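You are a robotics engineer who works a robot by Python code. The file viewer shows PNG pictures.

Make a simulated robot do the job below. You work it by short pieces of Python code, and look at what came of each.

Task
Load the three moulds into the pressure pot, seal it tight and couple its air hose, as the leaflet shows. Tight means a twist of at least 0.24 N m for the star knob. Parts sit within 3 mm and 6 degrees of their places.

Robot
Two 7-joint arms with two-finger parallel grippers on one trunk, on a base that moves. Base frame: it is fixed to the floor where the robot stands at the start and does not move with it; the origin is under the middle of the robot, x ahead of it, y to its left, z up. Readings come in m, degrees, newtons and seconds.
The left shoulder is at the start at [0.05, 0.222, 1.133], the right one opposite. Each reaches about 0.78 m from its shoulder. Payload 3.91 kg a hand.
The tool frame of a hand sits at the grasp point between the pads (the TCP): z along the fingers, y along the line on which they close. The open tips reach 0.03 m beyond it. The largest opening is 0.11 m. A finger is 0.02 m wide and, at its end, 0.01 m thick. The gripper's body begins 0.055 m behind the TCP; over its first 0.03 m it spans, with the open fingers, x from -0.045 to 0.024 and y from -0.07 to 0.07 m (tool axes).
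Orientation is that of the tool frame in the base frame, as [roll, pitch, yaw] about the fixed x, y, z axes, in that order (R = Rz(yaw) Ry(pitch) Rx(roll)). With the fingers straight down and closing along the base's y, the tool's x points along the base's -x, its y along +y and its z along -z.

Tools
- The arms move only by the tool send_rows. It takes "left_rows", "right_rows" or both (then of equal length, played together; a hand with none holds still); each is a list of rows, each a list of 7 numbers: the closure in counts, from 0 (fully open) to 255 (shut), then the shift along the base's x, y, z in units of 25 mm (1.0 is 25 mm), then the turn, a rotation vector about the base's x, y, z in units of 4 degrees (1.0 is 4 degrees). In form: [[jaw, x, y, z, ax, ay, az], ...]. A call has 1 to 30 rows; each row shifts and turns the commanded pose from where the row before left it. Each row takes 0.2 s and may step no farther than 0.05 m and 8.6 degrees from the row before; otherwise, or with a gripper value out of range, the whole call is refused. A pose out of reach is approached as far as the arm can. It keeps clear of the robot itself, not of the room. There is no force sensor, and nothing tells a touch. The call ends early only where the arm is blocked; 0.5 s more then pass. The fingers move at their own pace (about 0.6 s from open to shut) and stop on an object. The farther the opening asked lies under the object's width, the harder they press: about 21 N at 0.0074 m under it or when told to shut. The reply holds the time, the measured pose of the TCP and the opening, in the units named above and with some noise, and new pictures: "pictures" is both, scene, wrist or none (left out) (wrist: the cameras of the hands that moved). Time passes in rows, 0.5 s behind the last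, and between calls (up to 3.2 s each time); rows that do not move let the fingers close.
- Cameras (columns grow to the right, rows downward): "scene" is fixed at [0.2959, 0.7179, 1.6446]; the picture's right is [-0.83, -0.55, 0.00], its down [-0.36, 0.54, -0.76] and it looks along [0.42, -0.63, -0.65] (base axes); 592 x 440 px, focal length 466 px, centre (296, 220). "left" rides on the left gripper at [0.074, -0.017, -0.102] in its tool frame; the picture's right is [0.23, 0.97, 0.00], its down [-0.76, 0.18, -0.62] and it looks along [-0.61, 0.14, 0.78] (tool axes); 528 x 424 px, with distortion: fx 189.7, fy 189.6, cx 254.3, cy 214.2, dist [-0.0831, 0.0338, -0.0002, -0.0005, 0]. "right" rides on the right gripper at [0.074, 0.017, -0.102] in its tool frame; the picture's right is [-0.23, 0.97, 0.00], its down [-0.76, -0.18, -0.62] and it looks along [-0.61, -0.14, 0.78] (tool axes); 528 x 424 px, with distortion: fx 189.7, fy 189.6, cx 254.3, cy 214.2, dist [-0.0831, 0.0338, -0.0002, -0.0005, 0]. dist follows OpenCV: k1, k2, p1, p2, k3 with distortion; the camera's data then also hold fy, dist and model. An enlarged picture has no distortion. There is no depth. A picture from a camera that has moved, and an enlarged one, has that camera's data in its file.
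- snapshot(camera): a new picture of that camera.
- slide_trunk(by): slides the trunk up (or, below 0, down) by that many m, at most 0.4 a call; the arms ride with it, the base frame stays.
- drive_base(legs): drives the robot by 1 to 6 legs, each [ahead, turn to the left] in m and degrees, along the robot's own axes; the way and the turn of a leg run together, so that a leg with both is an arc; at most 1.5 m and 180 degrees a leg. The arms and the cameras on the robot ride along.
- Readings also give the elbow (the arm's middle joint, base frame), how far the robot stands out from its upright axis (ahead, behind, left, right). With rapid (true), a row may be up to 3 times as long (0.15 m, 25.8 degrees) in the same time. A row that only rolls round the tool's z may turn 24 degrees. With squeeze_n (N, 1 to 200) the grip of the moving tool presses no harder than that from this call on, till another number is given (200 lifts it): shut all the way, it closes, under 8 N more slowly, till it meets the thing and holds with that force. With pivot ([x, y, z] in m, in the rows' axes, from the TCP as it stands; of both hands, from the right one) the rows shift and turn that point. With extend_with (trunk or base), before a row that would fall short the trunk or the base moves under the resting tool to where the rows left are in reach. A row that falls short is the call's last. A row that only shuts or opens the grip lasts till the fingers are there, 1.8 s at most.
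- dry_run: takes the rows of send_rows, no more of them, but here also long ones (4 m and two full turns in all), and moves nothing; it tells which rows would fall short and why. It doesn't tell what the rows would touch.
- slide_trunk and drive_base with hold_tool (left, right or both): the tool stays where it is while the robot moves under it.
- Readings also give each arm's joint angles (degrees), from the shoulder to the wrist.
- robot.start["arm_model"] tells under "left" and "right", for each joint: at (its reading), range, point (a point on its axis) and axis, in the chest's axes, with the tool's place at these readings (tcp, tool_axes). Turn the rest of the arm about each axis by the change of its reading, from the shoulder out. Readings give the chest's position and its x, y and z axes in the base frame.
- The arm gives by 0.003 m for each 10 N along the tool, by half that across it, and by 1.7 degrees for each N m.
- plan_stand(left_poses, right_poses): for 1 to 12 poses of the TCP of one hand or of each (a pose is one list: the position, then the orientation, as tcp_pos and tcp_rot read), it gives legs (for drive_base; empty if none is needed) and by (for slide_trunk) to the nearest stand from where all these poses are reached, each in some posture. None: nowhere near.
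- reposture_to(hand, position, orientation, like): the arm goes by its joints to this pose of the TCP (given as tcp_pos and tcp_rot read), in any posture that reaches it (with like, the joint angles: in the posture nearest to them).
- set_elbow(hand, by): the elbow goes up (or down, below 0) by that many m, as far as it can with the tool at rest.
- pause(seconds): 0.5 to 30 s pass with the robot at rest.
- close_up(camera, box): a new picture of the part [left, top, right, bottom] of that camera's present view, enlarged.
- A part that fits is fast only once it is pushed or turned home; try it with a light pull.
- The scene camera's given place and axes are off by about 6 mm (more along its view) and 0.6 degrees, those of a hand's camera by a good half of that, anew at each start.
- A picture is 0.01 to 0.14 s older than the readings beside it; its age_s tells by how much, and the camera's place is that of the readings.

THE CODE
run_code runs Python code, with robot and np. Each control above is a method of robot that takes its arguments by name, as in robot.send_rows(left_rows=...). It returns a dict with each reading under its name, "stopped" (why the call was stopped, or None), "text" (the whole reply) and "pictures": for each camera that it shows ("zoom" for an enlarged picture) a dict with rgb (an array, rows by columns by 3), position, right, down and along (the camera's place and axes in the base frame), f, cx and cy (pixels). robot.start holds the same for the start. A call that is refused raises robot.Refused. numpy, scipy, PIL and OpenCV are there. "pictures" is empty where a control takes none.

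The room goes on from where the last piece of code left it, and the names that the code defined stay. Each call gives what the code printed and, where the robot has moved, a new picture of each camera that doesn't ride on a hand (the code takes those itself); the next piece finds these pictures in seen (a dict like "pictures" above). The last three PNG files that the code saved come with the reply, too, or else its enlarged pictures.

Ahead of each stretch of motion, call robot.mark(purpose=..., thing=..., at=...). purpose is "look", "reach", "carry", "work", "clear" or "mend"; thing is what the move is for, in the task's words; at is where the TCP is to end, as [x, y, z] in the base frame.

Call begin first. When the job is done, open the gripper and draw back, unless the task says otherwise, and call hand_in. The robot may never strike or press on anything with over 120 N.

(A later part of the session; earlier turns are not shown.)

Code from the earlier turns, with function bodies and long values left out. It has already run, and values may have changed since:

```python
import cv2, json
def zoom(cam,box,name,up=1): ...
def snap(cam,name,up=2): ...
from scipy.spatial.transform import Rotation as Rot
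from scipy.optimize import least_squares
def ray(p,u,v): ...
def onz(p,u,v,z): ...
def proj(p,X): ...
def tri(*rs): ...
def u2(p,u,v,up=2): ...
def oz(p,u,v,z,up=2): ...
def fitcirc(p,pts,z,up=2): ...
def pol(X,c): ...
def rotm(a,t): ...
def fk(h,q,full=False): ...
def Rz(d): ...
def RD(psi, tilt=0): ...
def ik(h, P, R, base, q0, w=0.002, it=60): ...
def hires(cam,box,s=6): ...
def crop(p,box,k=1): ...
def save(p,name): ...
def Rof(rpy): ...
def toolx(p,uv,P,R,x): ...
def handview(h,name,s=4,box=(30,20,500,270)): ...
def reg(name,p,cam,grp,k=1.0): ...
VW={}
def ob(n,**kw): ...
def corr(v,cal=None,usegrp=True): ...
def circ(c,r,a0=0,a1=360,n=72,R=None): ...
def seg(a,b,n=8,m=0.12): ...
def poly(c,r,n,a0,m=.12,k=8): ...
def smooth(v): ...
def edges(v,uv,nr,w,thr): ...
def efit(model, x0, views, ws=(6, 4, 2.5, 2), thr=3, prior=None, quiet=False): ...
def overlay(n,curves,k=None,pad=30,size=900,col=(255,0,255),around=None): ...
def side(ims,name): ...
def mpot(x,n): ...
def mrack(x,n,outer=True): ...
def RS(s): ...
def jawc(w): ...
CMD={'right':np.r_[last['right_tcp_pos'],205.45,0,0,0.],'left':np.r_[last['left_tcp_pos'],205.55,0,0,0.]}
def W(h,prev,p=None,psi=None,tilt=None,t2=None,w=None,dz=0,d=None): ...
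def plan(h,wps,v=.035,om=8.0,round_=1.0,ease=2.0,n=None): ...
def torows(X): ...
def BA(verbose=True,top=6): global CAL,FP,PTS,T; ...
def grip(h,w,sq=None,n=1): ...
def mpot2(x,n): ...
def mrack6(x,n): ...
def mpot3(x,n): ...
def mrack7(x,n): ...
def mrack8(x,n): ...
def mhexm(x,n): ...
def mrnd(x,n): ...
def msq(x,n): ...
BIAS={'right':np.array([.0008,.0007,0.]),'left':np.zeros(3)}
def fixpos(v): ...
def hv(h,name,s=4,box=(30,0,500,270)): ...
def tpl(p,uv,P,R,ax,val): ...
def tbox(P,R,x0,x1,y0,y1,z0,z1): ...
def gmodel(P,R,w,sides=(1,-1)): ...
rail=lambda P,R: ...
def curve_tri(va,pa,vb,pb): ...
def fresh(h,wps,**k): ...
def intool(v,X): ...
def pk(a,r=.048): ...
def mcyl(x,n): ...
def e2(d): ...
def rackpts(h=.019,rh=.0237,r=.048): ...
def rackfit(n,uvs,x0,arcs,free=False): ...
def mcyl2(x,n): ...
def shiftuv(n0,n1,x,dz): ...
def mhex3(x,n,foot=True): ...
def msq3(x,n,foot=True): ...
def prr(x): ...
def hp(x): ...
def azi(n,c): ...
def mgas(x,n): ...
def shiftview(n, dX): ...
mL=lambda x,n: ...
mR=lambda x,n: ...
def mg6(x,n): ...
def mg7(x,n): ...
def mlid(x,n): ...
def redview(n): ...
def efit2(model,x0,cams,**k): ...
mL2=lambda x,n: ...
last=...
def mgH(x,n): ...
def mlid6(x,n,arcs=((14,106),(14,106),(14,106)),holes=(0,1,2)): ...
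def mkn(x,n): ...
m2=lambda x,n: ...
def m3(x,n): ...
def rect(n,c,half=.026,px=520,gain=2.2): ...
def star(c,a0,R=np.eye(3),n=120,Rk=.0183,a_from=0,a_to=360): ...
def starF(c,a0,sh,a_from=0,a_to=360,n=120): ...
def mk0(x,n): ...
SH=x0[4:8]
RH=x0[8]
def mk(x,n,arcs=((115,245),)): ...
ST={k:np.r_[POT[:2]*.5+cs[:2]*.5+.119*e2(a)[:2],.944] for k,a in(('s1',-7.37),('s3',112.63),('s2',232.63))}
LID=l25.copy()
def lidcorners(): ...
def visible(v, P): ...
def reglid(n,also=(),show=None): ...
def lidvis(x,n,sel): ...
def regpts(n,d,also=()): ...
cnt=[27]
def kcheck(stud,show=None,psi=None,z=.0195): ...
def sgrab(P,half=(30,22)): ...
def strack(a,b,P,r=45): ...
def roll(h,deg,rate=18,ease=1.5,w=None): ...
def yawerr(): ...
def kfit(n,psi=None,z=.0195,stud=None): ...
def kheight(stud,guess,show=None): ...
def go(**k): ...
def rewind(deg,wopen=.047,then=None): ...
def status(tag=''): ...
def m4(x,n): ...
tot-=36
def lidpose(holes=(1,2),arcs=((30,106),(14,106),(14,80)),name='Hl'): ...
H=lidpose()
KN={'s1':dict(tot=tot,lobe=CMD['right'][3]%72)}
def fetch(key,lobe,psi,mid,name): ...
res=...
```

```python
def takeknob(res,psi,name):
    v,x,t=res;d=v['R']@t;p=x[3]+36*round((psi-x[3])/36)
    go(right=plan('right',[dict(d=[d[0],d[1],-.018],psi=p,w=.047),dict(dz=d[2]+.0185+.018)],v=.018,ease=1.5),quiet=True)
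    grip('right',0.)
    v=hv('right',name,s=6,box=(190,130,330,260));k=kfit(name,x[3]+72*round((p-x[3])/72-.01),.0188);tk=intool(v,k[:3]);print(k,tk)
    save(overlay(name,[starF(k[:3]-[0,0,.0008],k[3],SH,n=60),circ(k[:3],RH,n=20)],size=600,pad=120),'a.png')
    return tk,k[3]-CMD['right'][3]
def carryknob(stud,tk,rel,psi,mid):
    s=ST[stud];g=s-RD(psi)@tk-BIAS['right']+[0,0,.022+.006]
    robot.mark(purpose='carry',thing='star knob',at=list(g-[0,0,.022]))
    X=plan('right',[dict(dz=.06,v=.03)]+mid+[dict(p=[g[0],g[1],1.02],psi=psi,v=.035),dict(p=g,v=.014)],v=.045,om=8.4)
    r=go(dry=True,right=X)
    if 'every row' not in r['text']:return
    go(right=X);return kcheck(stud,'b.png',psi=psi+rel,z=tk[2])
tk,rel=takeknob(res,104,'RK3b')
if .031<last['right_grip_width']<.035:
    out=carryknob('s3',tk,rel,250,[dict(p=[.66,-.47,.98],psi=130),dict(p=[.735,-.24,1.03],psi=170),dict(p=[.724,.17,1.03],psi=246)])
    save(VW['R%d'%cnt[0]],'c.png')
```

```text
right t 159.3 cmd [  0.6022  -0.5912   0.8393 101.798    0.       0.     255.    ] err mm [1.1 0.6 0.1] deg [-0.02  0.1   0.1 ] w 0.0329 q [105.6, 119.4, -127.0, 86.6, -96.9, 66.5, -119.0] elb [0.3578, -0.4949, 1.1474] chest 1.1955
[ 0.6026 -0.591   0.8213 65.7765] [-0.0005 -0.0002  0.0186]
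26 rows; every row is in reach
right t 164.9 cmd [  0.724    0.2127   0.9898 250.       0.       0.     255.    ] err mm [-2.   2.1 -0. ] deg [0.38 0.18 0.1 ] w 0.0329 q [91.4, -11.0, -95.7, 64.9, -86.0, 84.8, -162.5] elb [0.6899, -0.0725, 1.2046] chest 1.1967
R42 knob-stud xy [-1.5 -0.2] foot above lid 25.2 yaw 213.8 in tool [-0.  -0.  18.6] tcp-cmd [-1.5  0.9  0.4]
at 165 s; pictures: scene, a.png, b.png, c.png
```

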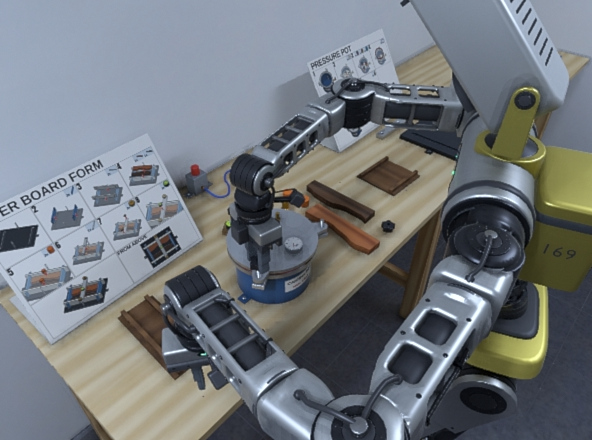

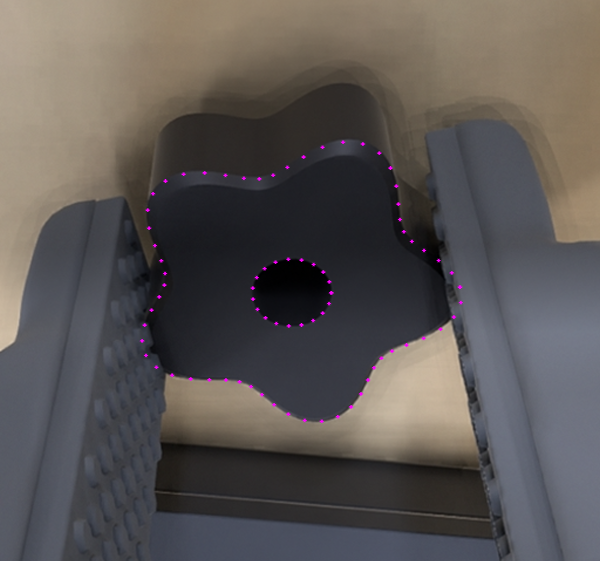

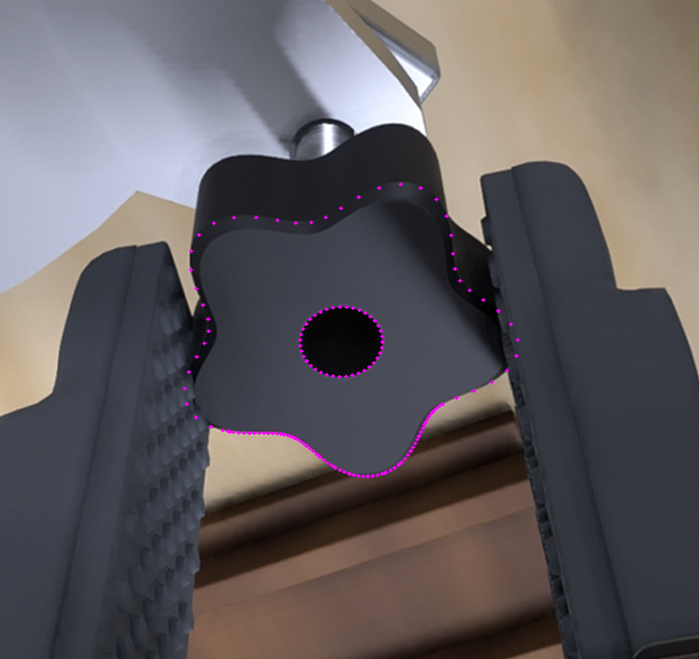

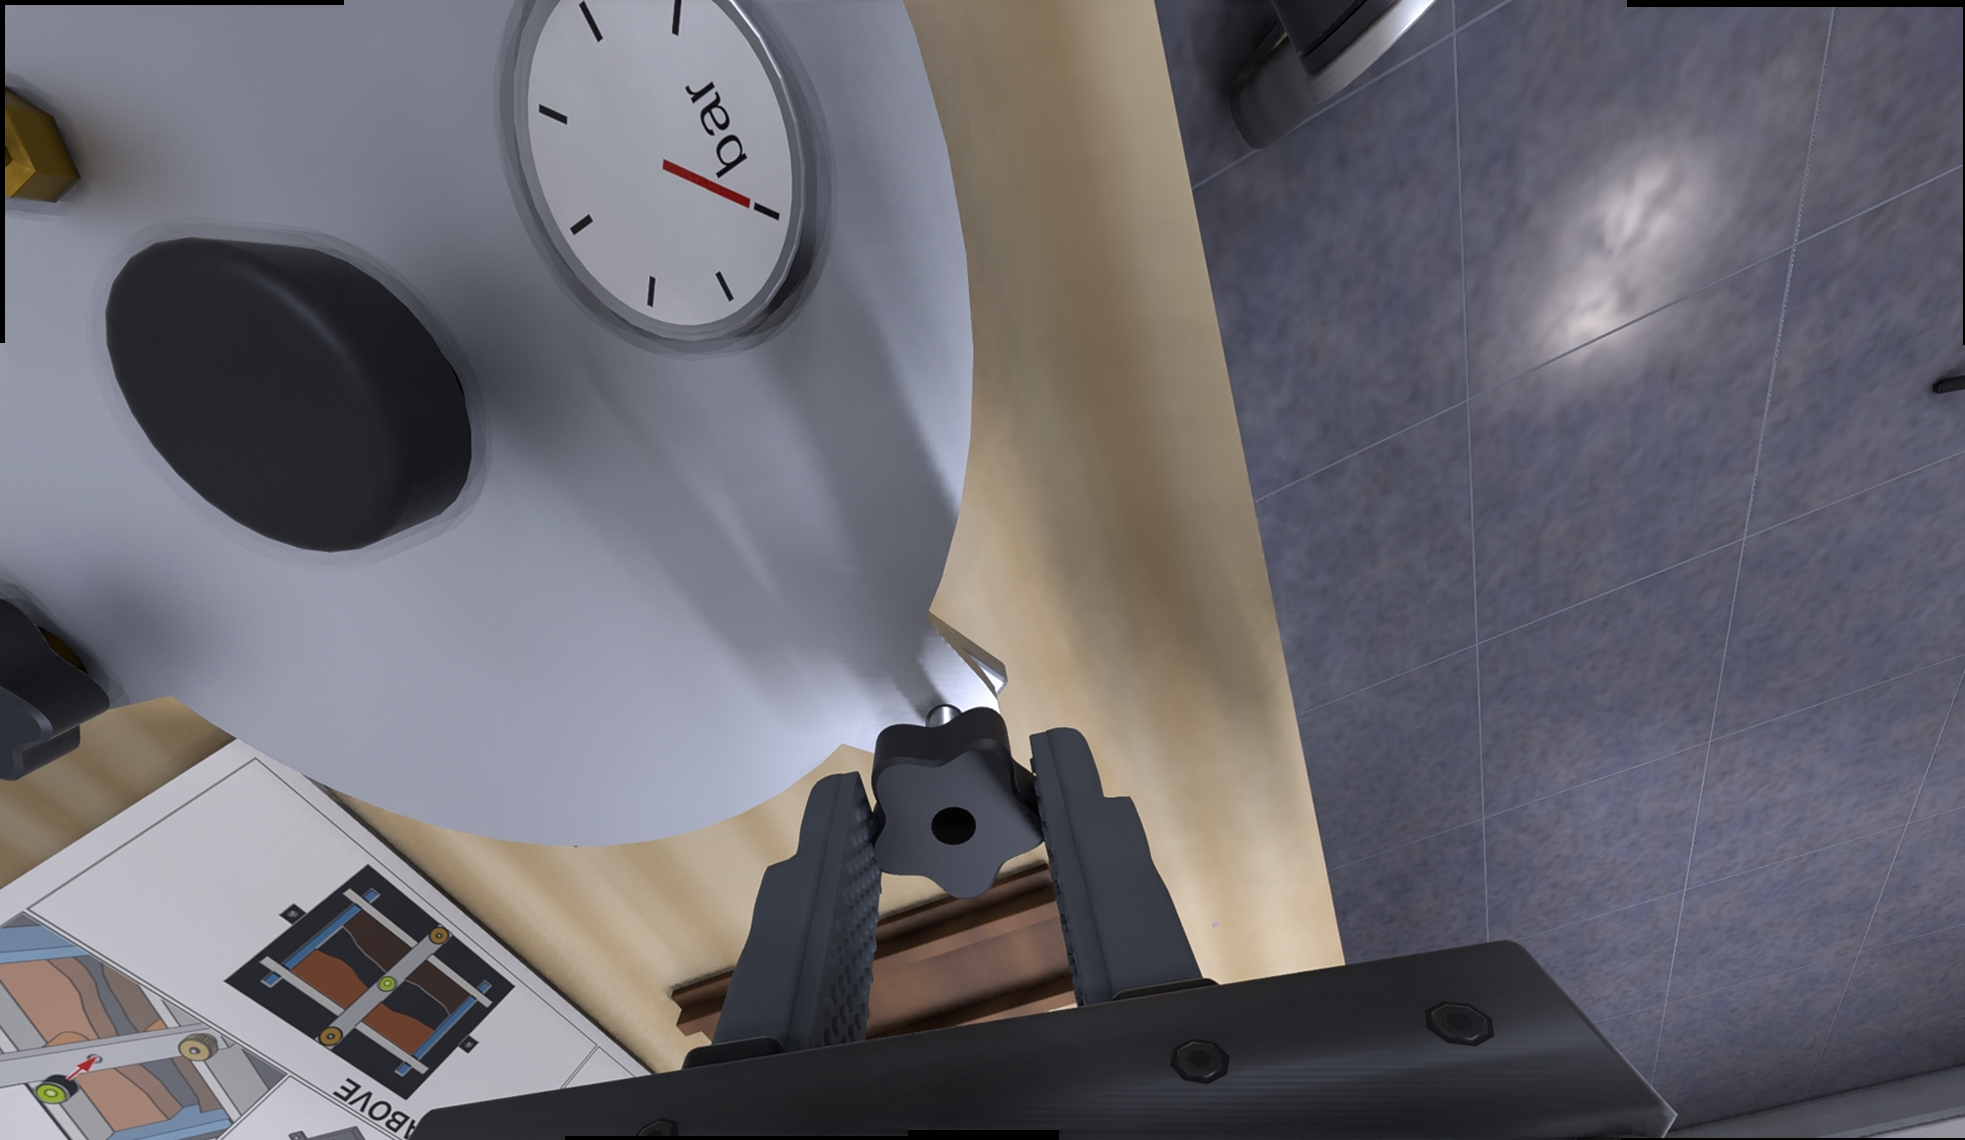

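```python
def seatknob(stud,out,tk,rel):
    k,t,tcp=out;ax=Rof(last['right_tcp_rot'])[:,2];d=ST[stud]-(k[:3]+ax*.022);h=k[2]-.022-LID[2]
    go(right=plan('right',[dict(d=[d[0],d[1],-.002],v=.003),dict(dz=-.005,v=.004),dict(dz=-(h-.0028-.007),v=.006)],ease=1,round_=.3))
    return kcheck(stud,'a.png',psi=CMD['right'][3]+rel,z=tk[2])
out=seatknob('s3',out,tk,rel)
```

```text
right t 166.3 cmd [  0.7255   0.2128   0.9674 250.       0.       0.     255.    ] err mm [-1.6  2.4  3. ] deg [0.38 0.18 0.1 ] w 0.0329 q [89.4, -11.2, -97.1, 64.1, -87.2, 83.1, -163.0] elb [0.6891, -0.0718, 1.1917] chest 1.1969
R43 knob-stud xy [ 0.1 -0.1] foot above lid 5.7 yaw 213.7 in tool [-0.5 -0.1 18.8] tcp-cmd [-1.8  0.5  3.4]
at 166 s; pictures: scene, a.png
```

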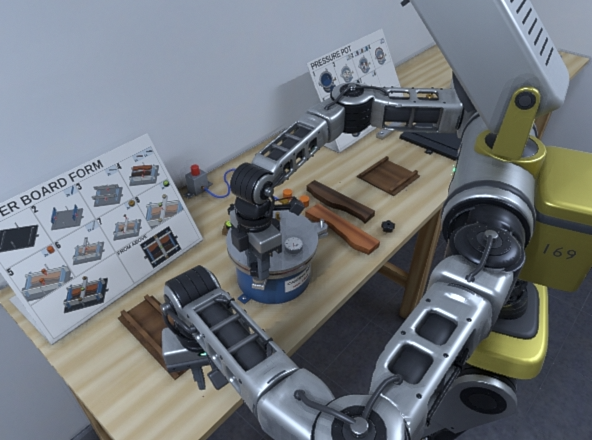

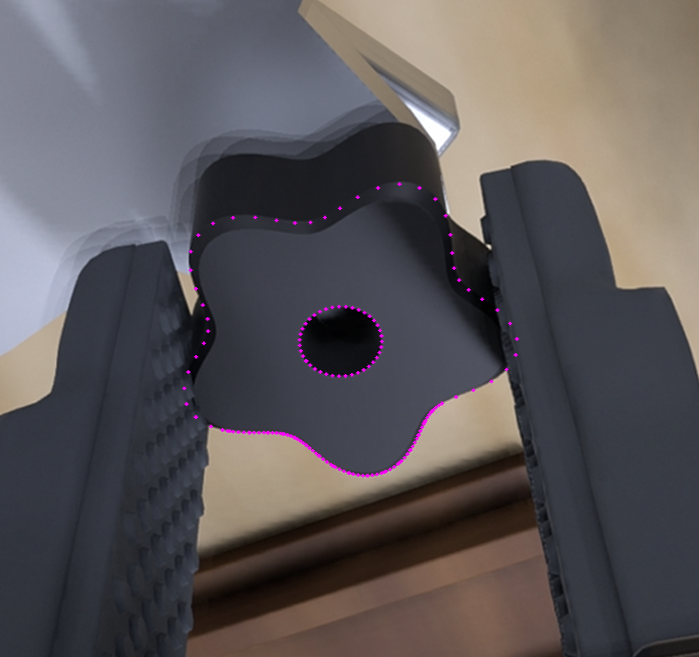

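```python
robot.mark(purpose='work',thing='star knob',at=list(CMD['right'][:3]))
tot=0
for i in range(4):
    if i: rewind(324)
    r=go(right=roll('right',-324,rate=22),quiet=True);tot+=324;status(tot)
    hh=kheight('s3',.0058-tot/360*.00125,'c.png');print(hh)
    if r['stopped'] or yawerr()>.7 or hh[0]<2.1 or abs(hh[0]-(5.8-tot/360*1.25))>.9:break
H=lidpose(holes=(2,),arcs=((30,90),(30,106),(14,80)));save(cv2.resize(H['rgb'],None,fx=1.2,fy=1.2,interpolation=cv2.INTER_CUBIC),'b.png')
```

```text
324 psi -74.0 lag 0.60 w 0.0329 q7 158.9 z err 1.9
(np.float64(4.65), np.float64(0.19))
648 psi -74.0 lag 0.10 w 0.0329 q7 159.3 z err -0.4
(np.float64(3.57), np.float64(0.18))
972 psi -74.0 lag 0.50 w 0.0329 q7 159.3 z err -1.4
(np.float64(2.46), np.float64(0.18))
1296 psi -74.0 lag 0.30 w 0.0329 q7 159.2 z err -0.1
(np.float64(1.28), np.float64(0.18))
lid dz mm 0.23 tilt [0.02 0.16]
at 196 s; pictures: scene, c.png, b.png
```

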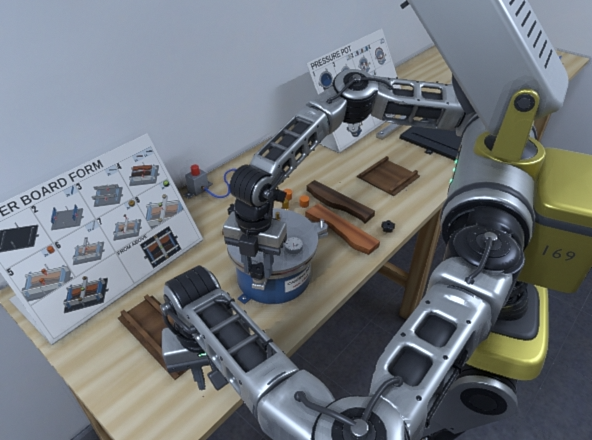

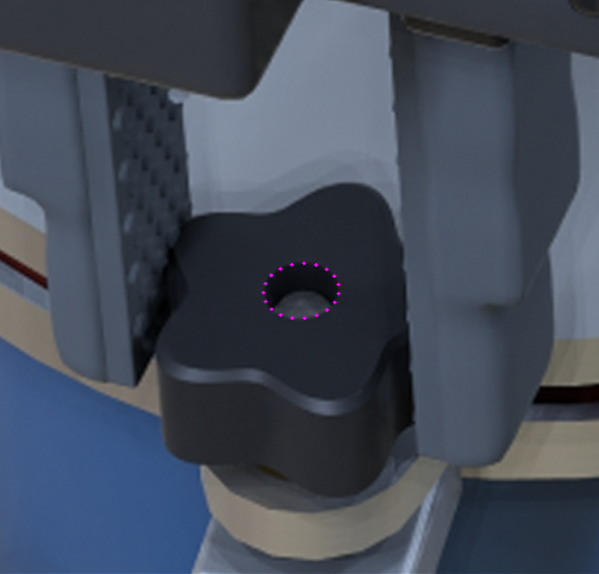

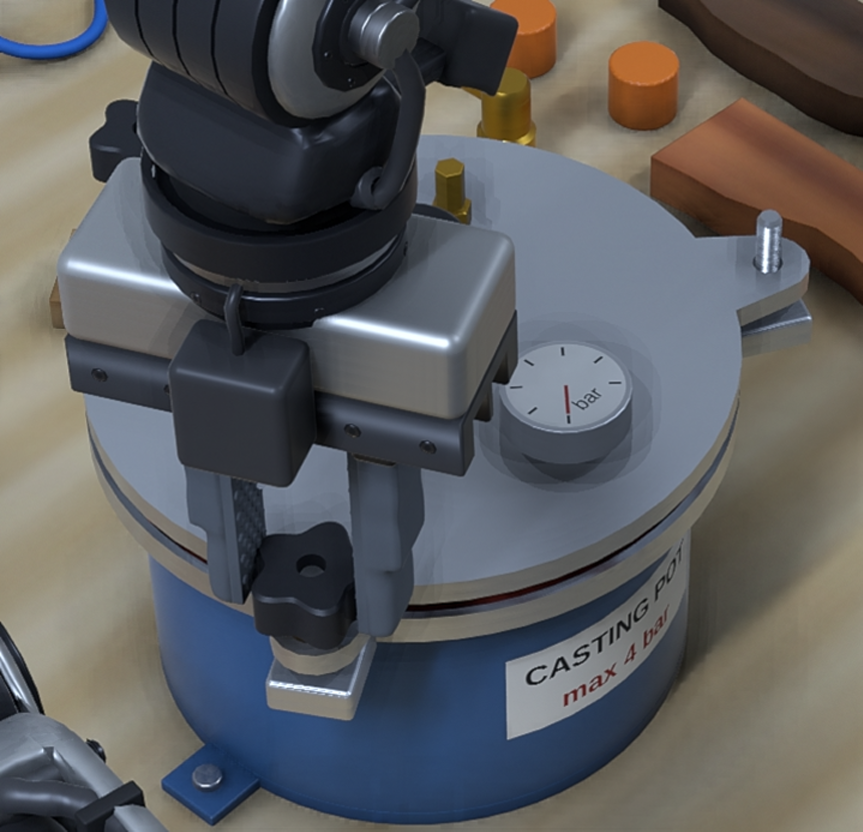

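```python
rewind(180)
go(right=roll('right',-120,rate=20),quiet=True);tot+=120;status(tot)
if yawerr()<.9:
    go(right=roll('right',-30,rate=15,ease=1),quiet=True);tot+=30;status(tot)
print(kheight('s3',.0008,'c.png'))
H=lidpose(holes=(2,),arcs=((30,90),(30,106),(14,80)))
k,t,tcp=kcheck('s3','a.png',psi=CMD['right'][3]+36,z=.02)
KN['s3']=dict(tot=tot,lobe=k[3]%72,cmd=CMD['right'][:3].copy());KN['s1']['cmd']=np.array([.8883,.0878,.9675]);print(KN)
k1=PTS['k1'];g=k1-BIAS['right']
X=plan('right',[dict(dz=.055,v=.03),dict(p=[.70,.05,1.03],psi=0),dict(p=[.64,-.16,.97],psi=65),dict(p=[g[0],g[1],.93],psi=75),dict(p=[g[0],g[1],.84],v=.022)],v=.045,om=8.4);go(dry=True,right=X);
```

```text
1416 psi -14.0 lag 0.90 w 0.0329 q7 99.6 z err 1.4
(np.float64(0.87), np.float64(0.21))
lid dz mm 0.04 tilt [0.   0.06]
R44 knob-stud xy [-0.1  0. ] foot above lid 0.3 yaw 21.9 in tool [ 0.4 -0.1 20.8] tcp-cmd [-2.1  1.1  0. ]
{'s1': {'tot': 1464, 'lobe': np.float64(57.0), 'cmd': array([0.8883, 0.0878, 0.9675])}, 's3': {'tot': 1416, 'lobe': np.float64(21.90263158946948), 'cmd': array([0.7255, 0.2128, 0.9674])}}
21 rows; right hand would fall short: row 15, 16 (row 15: joint 4 at its end (1 is at the shoulder); short by 0.013 m and 2.0 degrees; another posture of the arm reaches the last pose; with extend_with the robot looks for a place from which the rows are in reach)
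at 202 s; pictures: scene, c.png, a.png
```

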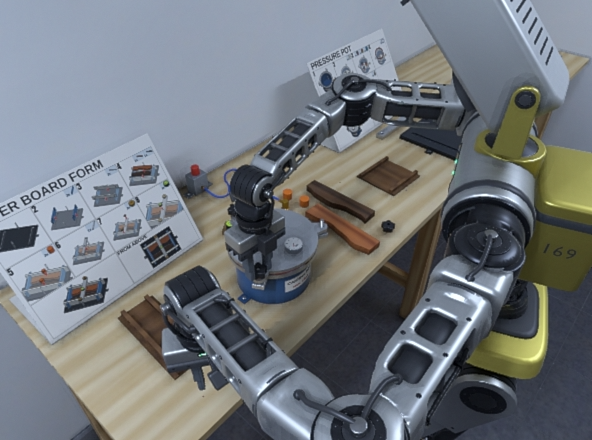

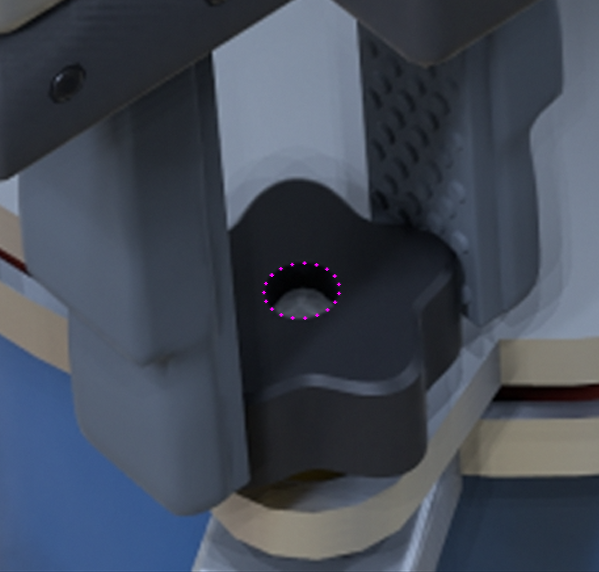

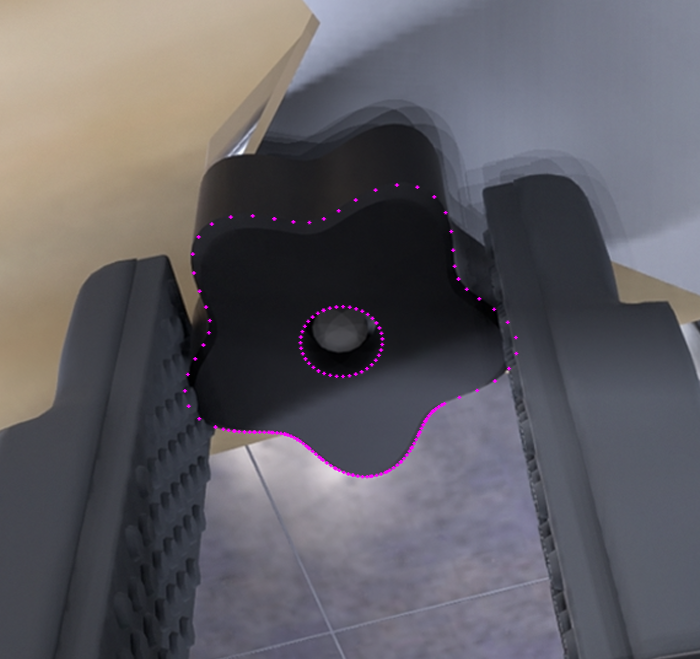

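```python
g=k1-BIAS['right']
robot.mark(purpose='clear',thing='star knob',at=list(CMD['right'][:3]+[0,0,.06]));grip('right',.05)
robot.mark(purpose='reach',thing='star knob',at=[k1[0],k1[1],.84])
X=plan('right',[dict(dz=.055,v=.03),dict(p=[.715,-.06,1.025],psi=75),dict(p=[.685,-.17,.94],psi=128),dict(p=[.64,-.197,.893],psi=147),dict(p=[g[0],g[1],.876],v=.02)],v=.045,om=8.4)
r=go(dry=True,right=X)
if 'every row' in r['text']:
    go(right=X);v=hv('right','RK1',s=6,box=(190,110,350,260))
    kk=efit(lambda x,n:[circ(x[:3],RH,n=30)],k1,['RK1'],ws=(20,10,4,2),prior=lambda x:(x[2]-.8212)*3e4,thr=2)
    x=efit(mk,[*kk,3],['RK1'],ws=(6,4,3,2),thr=2);t=intool(v,x[:3]);print(t);res=(v,x,t)
    save(overlay('RK1',mk(x,'RK1')+[starF(x[:3]-[0,0,.0008],x[3],SH,n=60)],size=900,pad=200),'a.png')
```

```text
right t 202.1 cmd [  0.7255   0.2128   0.9674 -14.       0.       0.     139.3013] err mm [-0.5  0.6  1.1] deg [-0.05  0.22  0.3 ] w 0.05 q [93.9, -12.4, -104.4, 63.4, -79.2, 78.2, 99.7] elb [0.6863, -0.0681, 1.2115] chest 1.199
25 rows; every row is in reach
right t 207.5 cmd [  0.6124  -0.1996   0.876  147.       0.       0.     139.3013] err mm [0.6 2.3 0.7] deg [ 0.42 -0.27  0.4 ] w 0.05 q [82.7, 74.7, -119.7, 142.1, -121.7, 69.7, -62.0] elb [0.5744, -0.4636, 1.1716] chest 1.1962
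fit [ 0.6121 -0.1993  0.8212] med 0.09 n 31
fit [ 0.6121 -0.1993  0.8212  3.66  ] med 0.15 n 121
[-0.0003 -0.0017  0.0553]
at 208 s; pictures: scene, a.png
```

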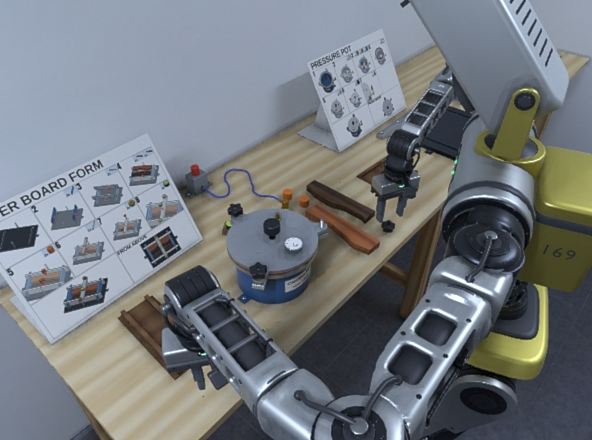

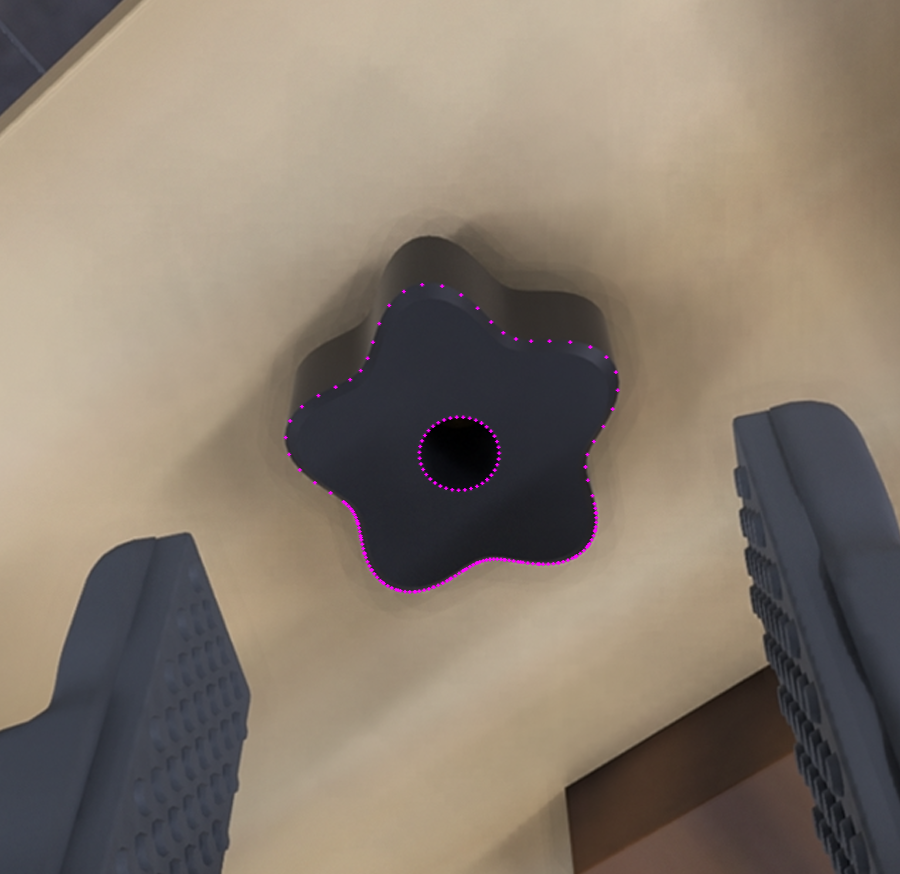

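```python
tk,rel=takeknob(res,147,'RK1b')
def carryknob2(stud,tk,rel,psi,mid):
    s=ST[stud];g=s-RD(psi)@tk-BIAS['right']+[0,0,.022+.006]
    robot.mark(purpose='carry',thing='star knob',at=list(g-[0,0,.022]))
    X=plan('right',mid+[dict(p=[g[0],g[1],1.012],psi=psi,v=.03),dict(p=g,v=.012)],v=.04,om=8.4);print(np.round(X[:,:4],3))
    r=go(dry=True,right=X)
    if 'every row' not in r['text']:return
    go(right=X);return kcheck(stud,'b.png',psi=psi+rel,z=tk[2])
if .031<last['right_grip_width']<.035:
    out=carryknob2('s2',tk,rel,256,[dict(d=[.003,0,.04],v=.02),dict(p=[.665,-.155,.935],psi=180),dict(p=[.694,-.06,1.012],psi=228)])
```

```text
right t 209.7 cmd [  0.6121  -0.2007   0.8392 147.66     0.       0.     255.    ] err mm [-0.9  0.   0.9] deg [ 0.25 -0.16  0.44] w 0.0329 q [79.4, 71.1, -124.5, 137.4, -128.2, 64.2, -59.8] elb [0.5866, -0.4553, 1.1644] chest 1.1959
[  0.612   -0.2005   0.8211 147.4301] [-0.0005 -0.0002  0.0187]
[[  0.612  -0.201   0.839 147.66 ]
 [  0.612  -0.201   0.844 147.662]
 [  0.614  -0.201   0.859 147.752]
 [  0.618  -0.198   0.877 149.524]
 [  0.628  -0.189   0.893 155.756]
 [  0.64   -0.178   0.907 163.909]
 [  0.653  -0.166   0.921 172.183]
 [  0.664  -0.153   0.936 180.457]
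 [  0.67   -0.138   0.949 188.731]
 [  0.675  -0.121   0.962 197.005]
 [  0.68   -0.105   0.976 205.279]
 [  0.685  -0.089   0.989 213.553]
 [  0.69   -0.072   1.002 221.827]
 [  0.694  -0.054   1.01  230.101]
 [  0.695  -0.035   1.012 238.374]
 [  0.696  -0.015   1.012 246.586]
 [  0.697   0.002   1.01  253.406]
 [  0.697   0.008   1.001 255.827]
 [  0.697   0.008   0.993 255.994]
 [  0.697   0.008   0.99  256.   ]]
19 rows; every row is in reach
right t 213.8 cmd [  0.6975   0.0083   0.9899 256.       0.       0.     255.    ] err mm [-0.9  1.1  0.6] deg [0.24 0.15 0.4 ] w 0.0329 q [99.0, 28.5, -103.0, 114.9, -86.2, 78.6, -159.4] elb [0.7173, -0.2717, 1.2349] chest 1.1966
R45 knob-stud xy [0.4 0.8] foot above lid 25.3 yaw 256.0 in tool [-0.3 -0.2 18.4] tcp-cmd [0.2 1.6 0.1]
at 214 s; pictures: scene, a.png, b.png
```

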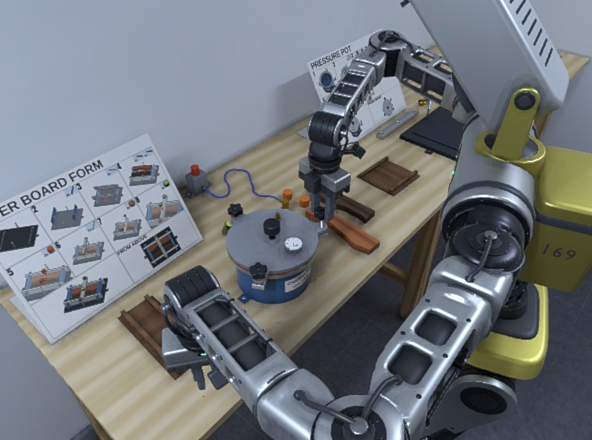

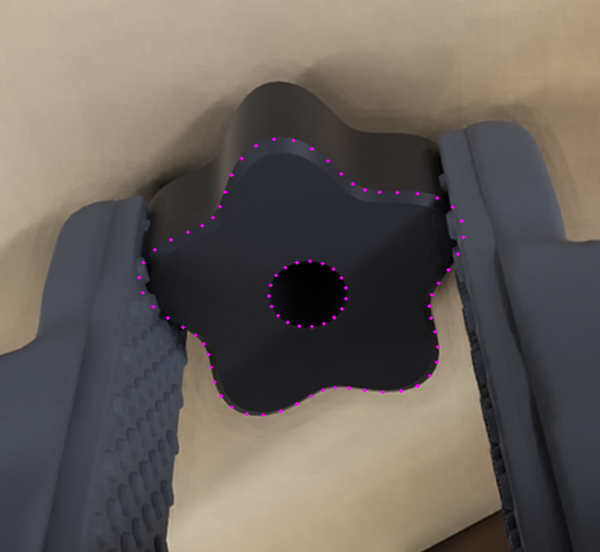

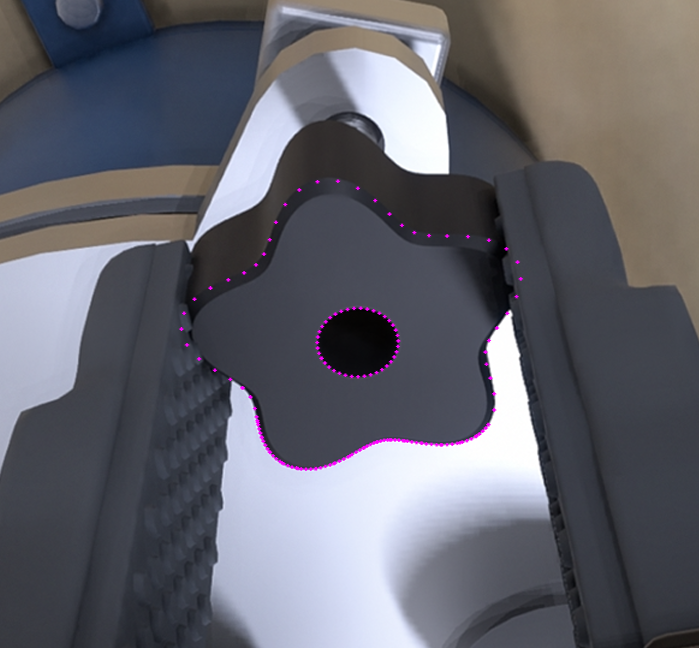

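```python
n='R45';print(reglid(n,[n+'z'],'a.png')*1e3)
a=LID[3]+240;lugc=LID[:3]+.119*e2(a)
def mlug(x,nn): return [circ(x[:3],.0134,a-70,a+70,n=30),circ(x[:3],.0047,a-50,a+60,n=14)]+[seg(x[:3]+Rz(a)@[-.0177,sg*.0183,0],x[:3]+Rz(a)@[.002,sg*.0133,0],n=10,m=.15) for sg in(1,-1)]
xlug=efit(mlug,lugc,[n+'z'],ws=(8,5,3,2),prior=lambda x:(x[2]-lugc[2])*1e4);print((xlug-lugc)*1e3)
k=out[0];c=sgrab(k[:3]-[0,0,.02],(30,26));VW['tmp']=dict(c,cam='none',grp=None)
side([overlay(n+'z',mlug(xlug,0),size=700,pad=60),overlay('tmp',[starF(k[:3]-[0,0,.0008],k[3],SH,n=60),circ(ST['s2']-[0,0,.02],.004,n=12)],size=800,pad=40)],'b.png')
```

```text
fit [ 0.7688  0.1036  0.9249 -7.2976] med 0.18 n 39
[-0.768 -0.341  0.592]
fit [0.6979 0.0093 0.9243] med 0.81 n 55
[ 0.3719  0.0055 -0.0027]
at 214 s; pictures: a.png, b.png
```

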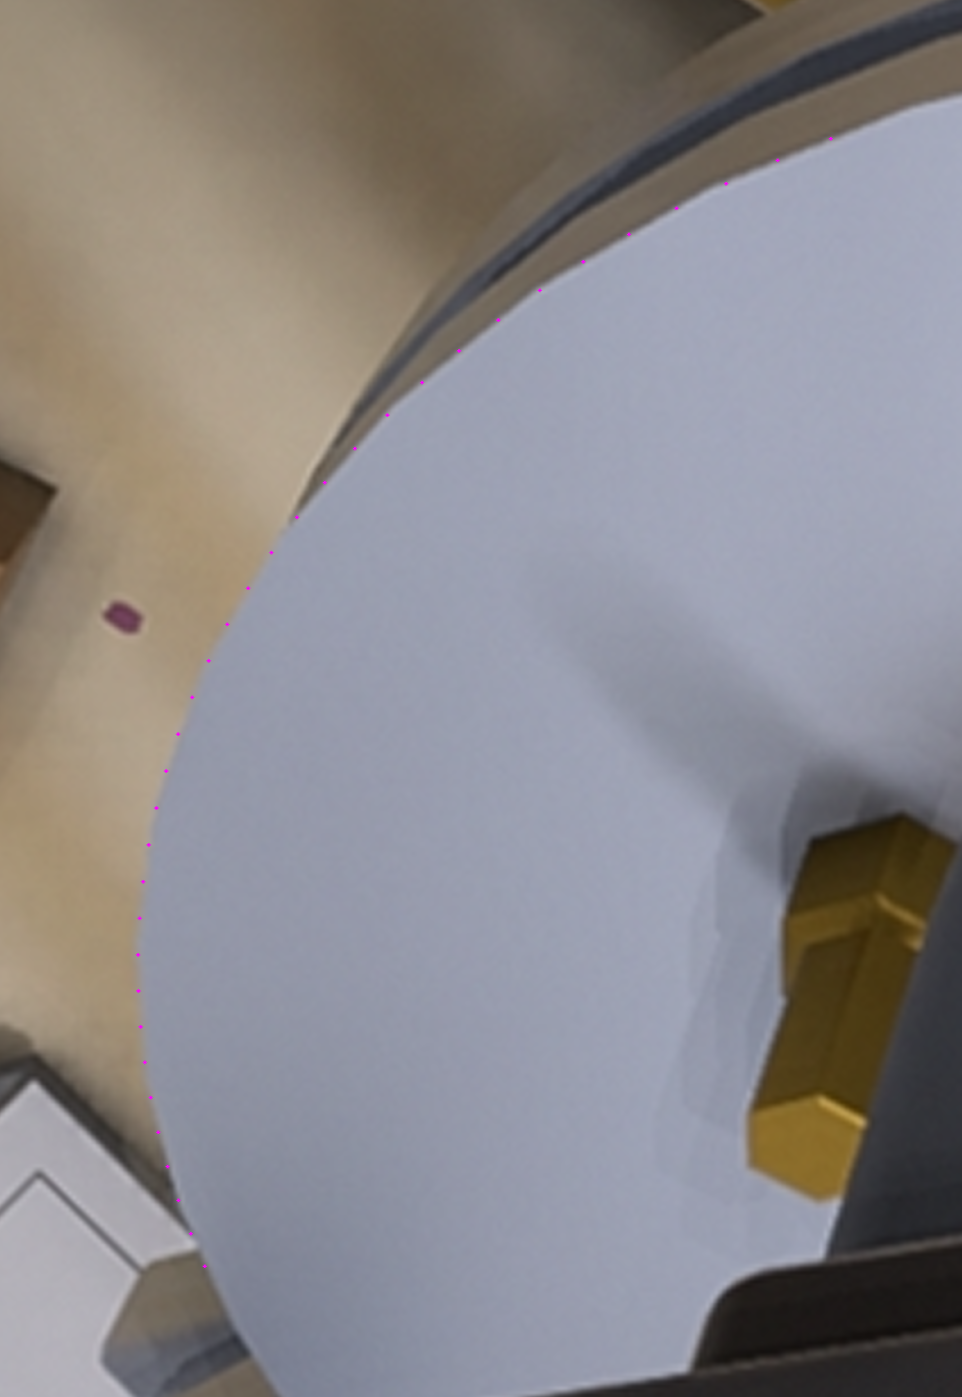

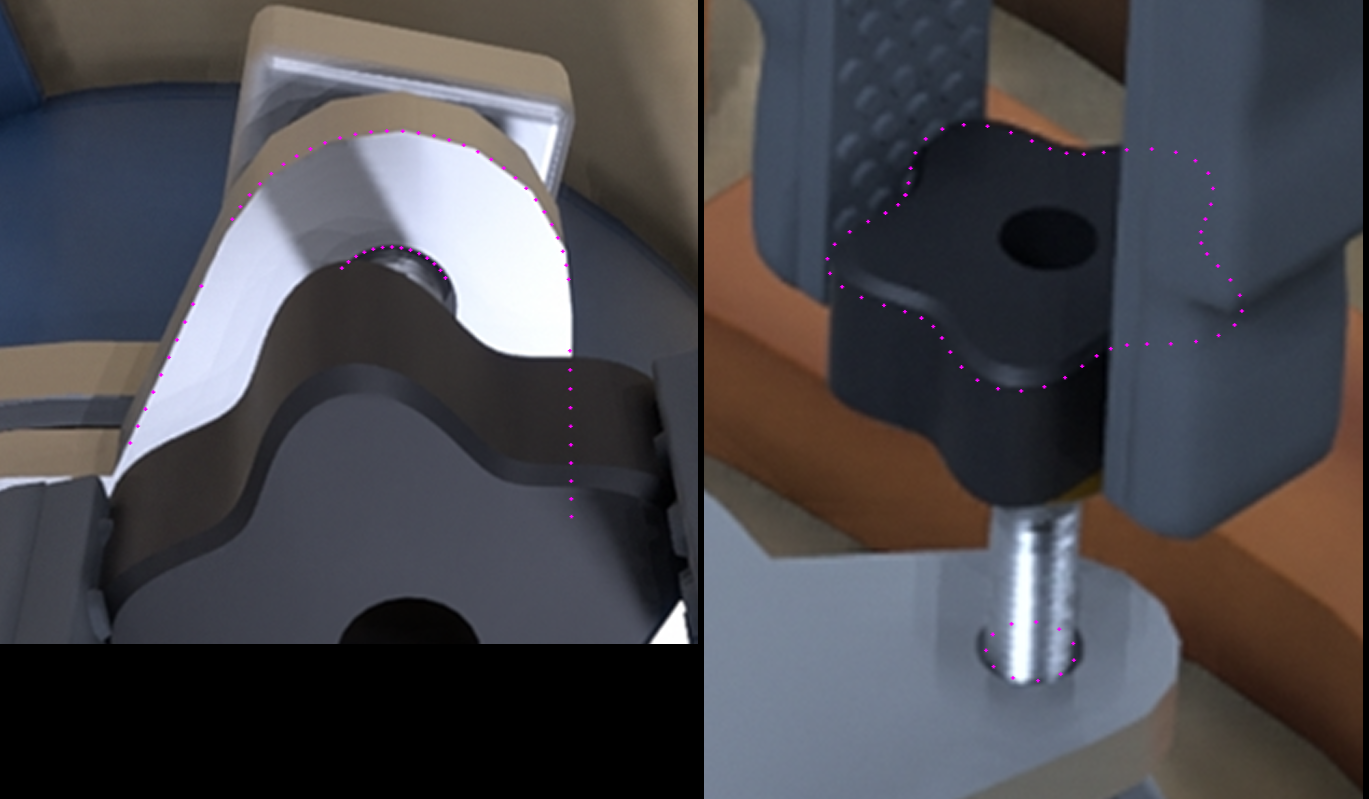

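```python
out[0][0]-=.00025
out=seatknob('s2',out,tk,rel)
hh=kheight('s2',.0058,'c.png');print(hh)
if abs(hh[0]-5.8)<.6:
    robot.mark(purpose='work',thing='star knob',at=list(CMD['right'][:3]))
    tot=0
    for i in range(4):
        if i: rewind(324)
        r=go(right=roll('right',-324,rate=22),quiet=True);tot+=324;status(tot)
        hh=kheight('s2',.0058-tot/360*.00125,'c.png');print(hh)
        if r['stopped'] or yawerr()>.95 or hh[0]<2.1 or abs(hh[0]-(5.8-tot/360*1.25))>.9:break
    H=lidpose(holes=(),arcs=((30,90),(30,80),(50,90)));save(cv2.resize(H['rgb'],None,fx=1.2,fy=1.2,interpolation=cv2.INTER_CUBIC),'b.png')
```

```text
right t 215.3 cmd [  0.6974   0.0074   0.9674 256.       0.       0.     255.    ] err mm [0.2 1.4 2.6] deg [0.36 0.22 0.4 ] w 0.0329 q [96.7, 28.4, -104.6, 114.6, -89.1, 76.8, -159.2] elb [0.7146, -0.2726, 1.2237] chest 1.1967
R46 knob-stud xy [0.3 0.3] foot above lid 5.5 yaw 255.9 in tool [-0.7  0.  18.7] tcp-cmd [0.3 1.6 3.1]
(np.float64(5.84), np.float64(-0.04))
324 psi -68.0 lag 0.50 w 0.0329 q7 164.6 z err 1.9
(np.float64(4.71), np.float64(-0.03))
648 psi -68.0 lag 0.30 w 0.0329 q7 165.2 z err -0.0
(np.float64(3.58), np.float64(-0.05))
972 psi -68.0 lag 0.50 w 0.0329 q7 165.0 z err -0.1
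(np.float64(2.47), np.float64(-0.04))
1296 psi -68.0 lag 0.50 w 0.0329 q7 165.0 z err -1.0
(np.float64(1.29), np.float64(-0.04))
lid dz mm 0.03 tilt [-0.01  0.05]
at 244 s; pictures: scene, a.png, c.png, b.png
```

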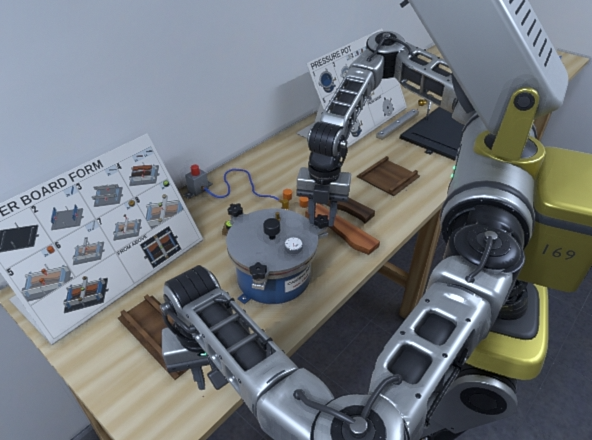

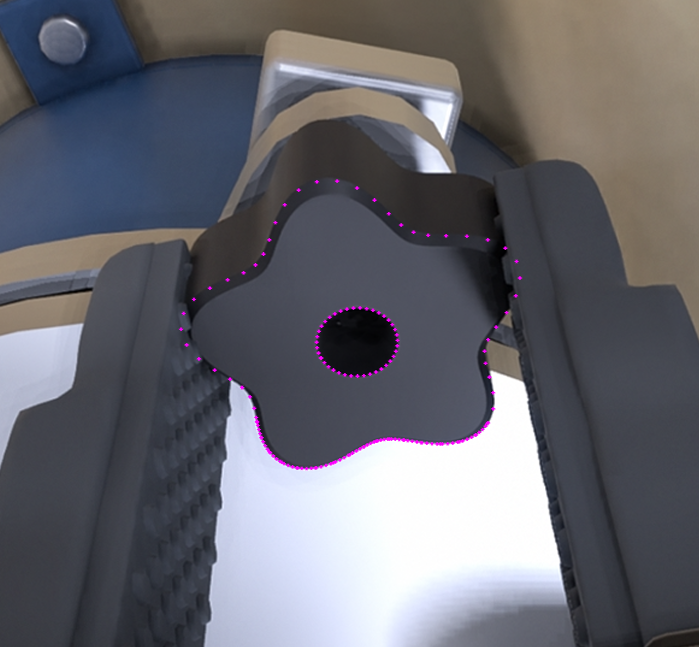

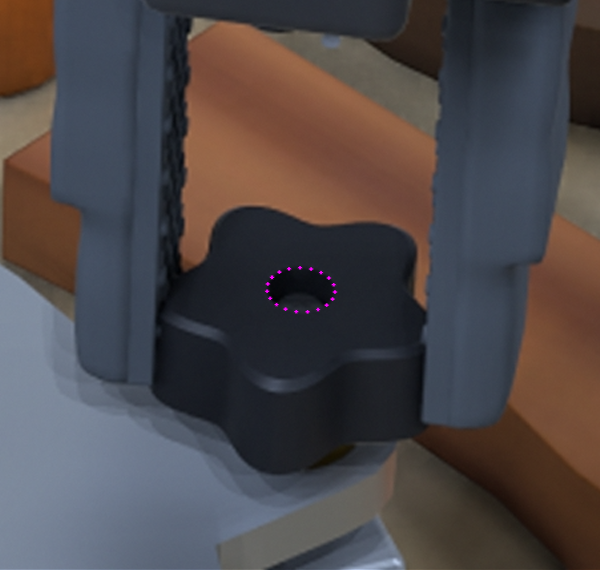

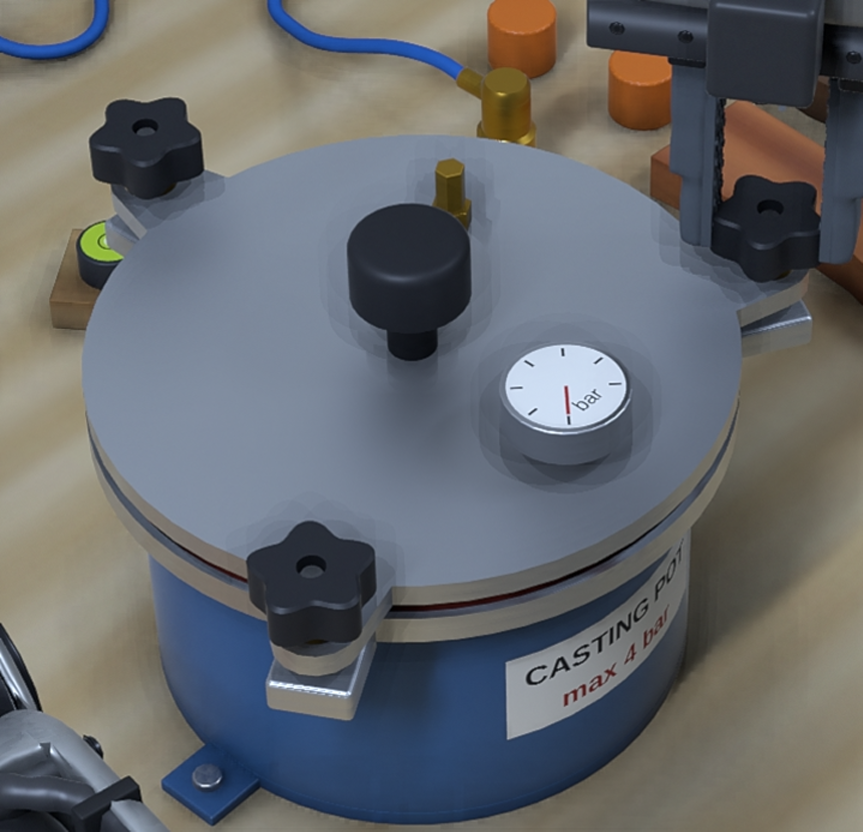

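```python
rewind(288);status('regrip');print(last['right_tcp_rot'])
go(right=roll('right',-110,rate=20),quiet=True);tot+=110;status(tot)
for i in range(8):
    if yawerr()>1.3 or last['stopped'] or abs(last['right_grip_width']-.0329)>.0004:break
    go(right=roll('right',-14,rate=12,ease=1),quiet=True);tot+=14;status(tot)
n='RT1';v6=hv('right',n,s=6,box=(190,130,330,260));k=kfit(n,CMD['right'][3]+36,.021);print(k[3]-CMD['right'][3]-yawerr(),intool(v6,k[:3]))
save(overlay(n,[starF(k[:3]-[0,0,.0008],k[3],SH,n=60)],size=700,pad=120),'a.png')
H=lidpose(holes=(),arcs=((30,90),(30,80),(50,90)))
```

```text
regrip psi 220.0 lag 0.80 w 0.0329 q7 -123.3 z err 1.0
[179.6, 0.2, -139.2]
1406 psi 110.0 lag 0.80 w 0.0329 q7 -13.0 z err 0.1
1420 psi 96.0 lag 1.00 w 0.0329 q7 0.8 z err 0.1
1434 psi 82.0 lag 1.00 w 0.0329 q7 14.8 z err 1.0
1448 psi 68.0 lag 1.20 w 0.0329 q7 28.6 z err 0.9
1462 psi 54.0 lag 1.60 w 0.0334 q7 41.9 z err -0.8
39.5509931385064 [ 0.0003 -0.0009  0.0193]
lid dz mm -0.04 tilt [0.02 0.02]
at 254 s; pictures: scene, a.png
```

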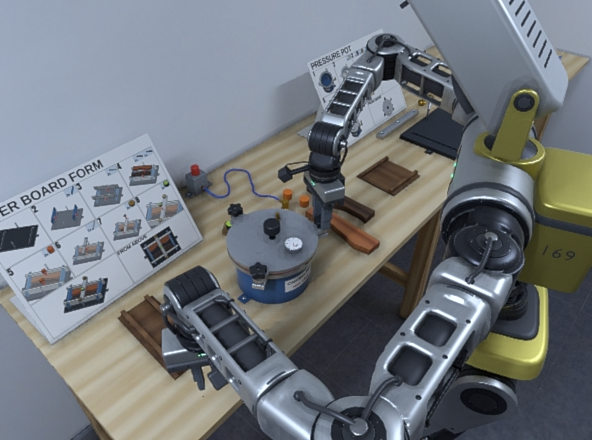

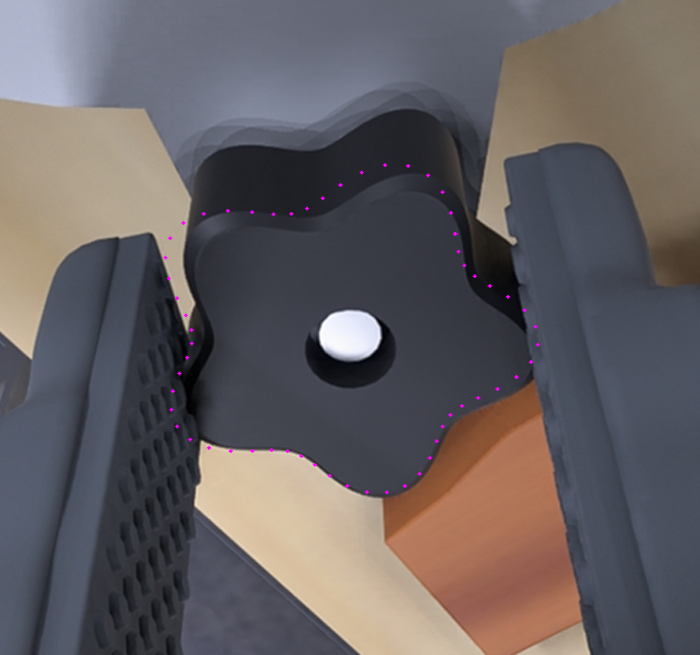

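```python
def camyaw(n0,n1):
    # rotation of the hand between two pictures, from the background
    a,b=VW[n0],VW[n1];g=lambda v:cv2.cvtColor(v['rgb'],cv2.COLOR_RGB2GRAY)
    m=np.zeros(g(a).shape,np.uint8);m[20:int(m.shape[0]*.62),20:-20]=255
    p0=cv2.goodFeaturesToTrack(g(a),300,.01,12,mask=m);p1,s,_=cv2.calcOpticalFlowPyrLK(g(a),g(b),p0,None,winSize=(31,31),maxLevel=3)
    p0=p0[s[:,0]==1,0];p1=p1[s[:,0]==1,0];c=corr(a,usegrp=False)
    D0=np.array([ray(c,*p)[1] for p in p0]);o=c['position']
    Z_=np.array([.9243 if np.hypot(*(onz(c,*p,.9243)[:2]-LID[:2]))<.106 else .80 for p in p0]);X=o+D0*((Z_-o[2])/D0[:,2])[:,None];ok=D0[:,2]<-.3
    def f(x):
        R=Rot.from_rotvec(np.radians(x[3:])).as_matrix();q=dict(c);q.update(position=a['P']+R@(o-a['P'])+x[:3],right=R@c['right'],down=R@c['down'],along=R@c['along'])
        return (proj(q,X[ok])-p1[ok]).ravel()
    r=least_squares(f,np.zeros(6),x_scale=[1e-3]*3+[.3]*3,loss='cauchy',f_scale=.5);return np.round(r.x[:3]*1e3,2),np.round(r.x[3:],2),ok.sum(),round(float(np.median(np.abs(r.fun))),2)
def release_twist(tag):
    hv('right',tag+'a');e0=yawerr();q0_=last['right_joint angles'][6]
    go(right=np.array([CMD['right'],W('right',CMD['right'],w=.05)]),quiet=True)
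    hv('right',tag+'b');print('lag held %.2f open %.2f'%(e0,yawerr()),'q7',q0_,last['right_joint angles'][6],'camera',camyaw(tag+'a',tag+'b'))
robot.mark(purpose='clear',thing='star knob',at=list(CMD['right'][:3]+[0,0,.05]))
release_twist('T2')
KN['s2']=dict(tot=tot,lobe=(CMD['right'][3]+36+1.5)%72,cmd=CMD['right'][:3].copy())
def sknob(stud,lobe,show=None):
    s=ST[stud];P=np.array([s[0],s[1],LID[2]+.0228]);c=sgrab(P,(22,16));VW['tmp']=dict(c,cam='none',grp=None)
    m=lambda x,n:[starF(np.array(x[:3])-[0,0,.0008],x[3],SH,azi('tmp',P)+110,azi('tmp',P)+250,70),circ(x[:3],RH,n=30)]
    x=efit(m,[*P,lobe],['tmp'],ws=(10,6,4,3),thr=1,quiet=True,prior=lambda x:(x[:2]-s[:2])*2e3)
    return x,overlay('tmp',[starF(x[:3]-[0,0,.0008],x[3],SH,n=60)],size=600,pad=60)
ims=[]
for s_ in('s1','s3','s2'):
    x,im=sknob(s_,KN[s_]['lobe']);ims.append(im);print(s_,KN[s_]['lobe'],x)
side(ims,'a.png')
```

```text
lag held 1.60 open 0.60 q7 41.9 42.8 camera (array([-0.83, -3.1 ,  0.46]), array([-0.2 , -0.09, -1.15]), np.int64(103), 0.52)
s1 57.0 [ 0.8876  0.0887  0.947  56.3355]
s3 21.90263158946948 [ 0.7239  0.2135  0.9467 21.9498]
s2 19.5 [ 0.6975  0.0094  0.9469 19.8408]
at 255 s; pictures: scene, a.png
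```

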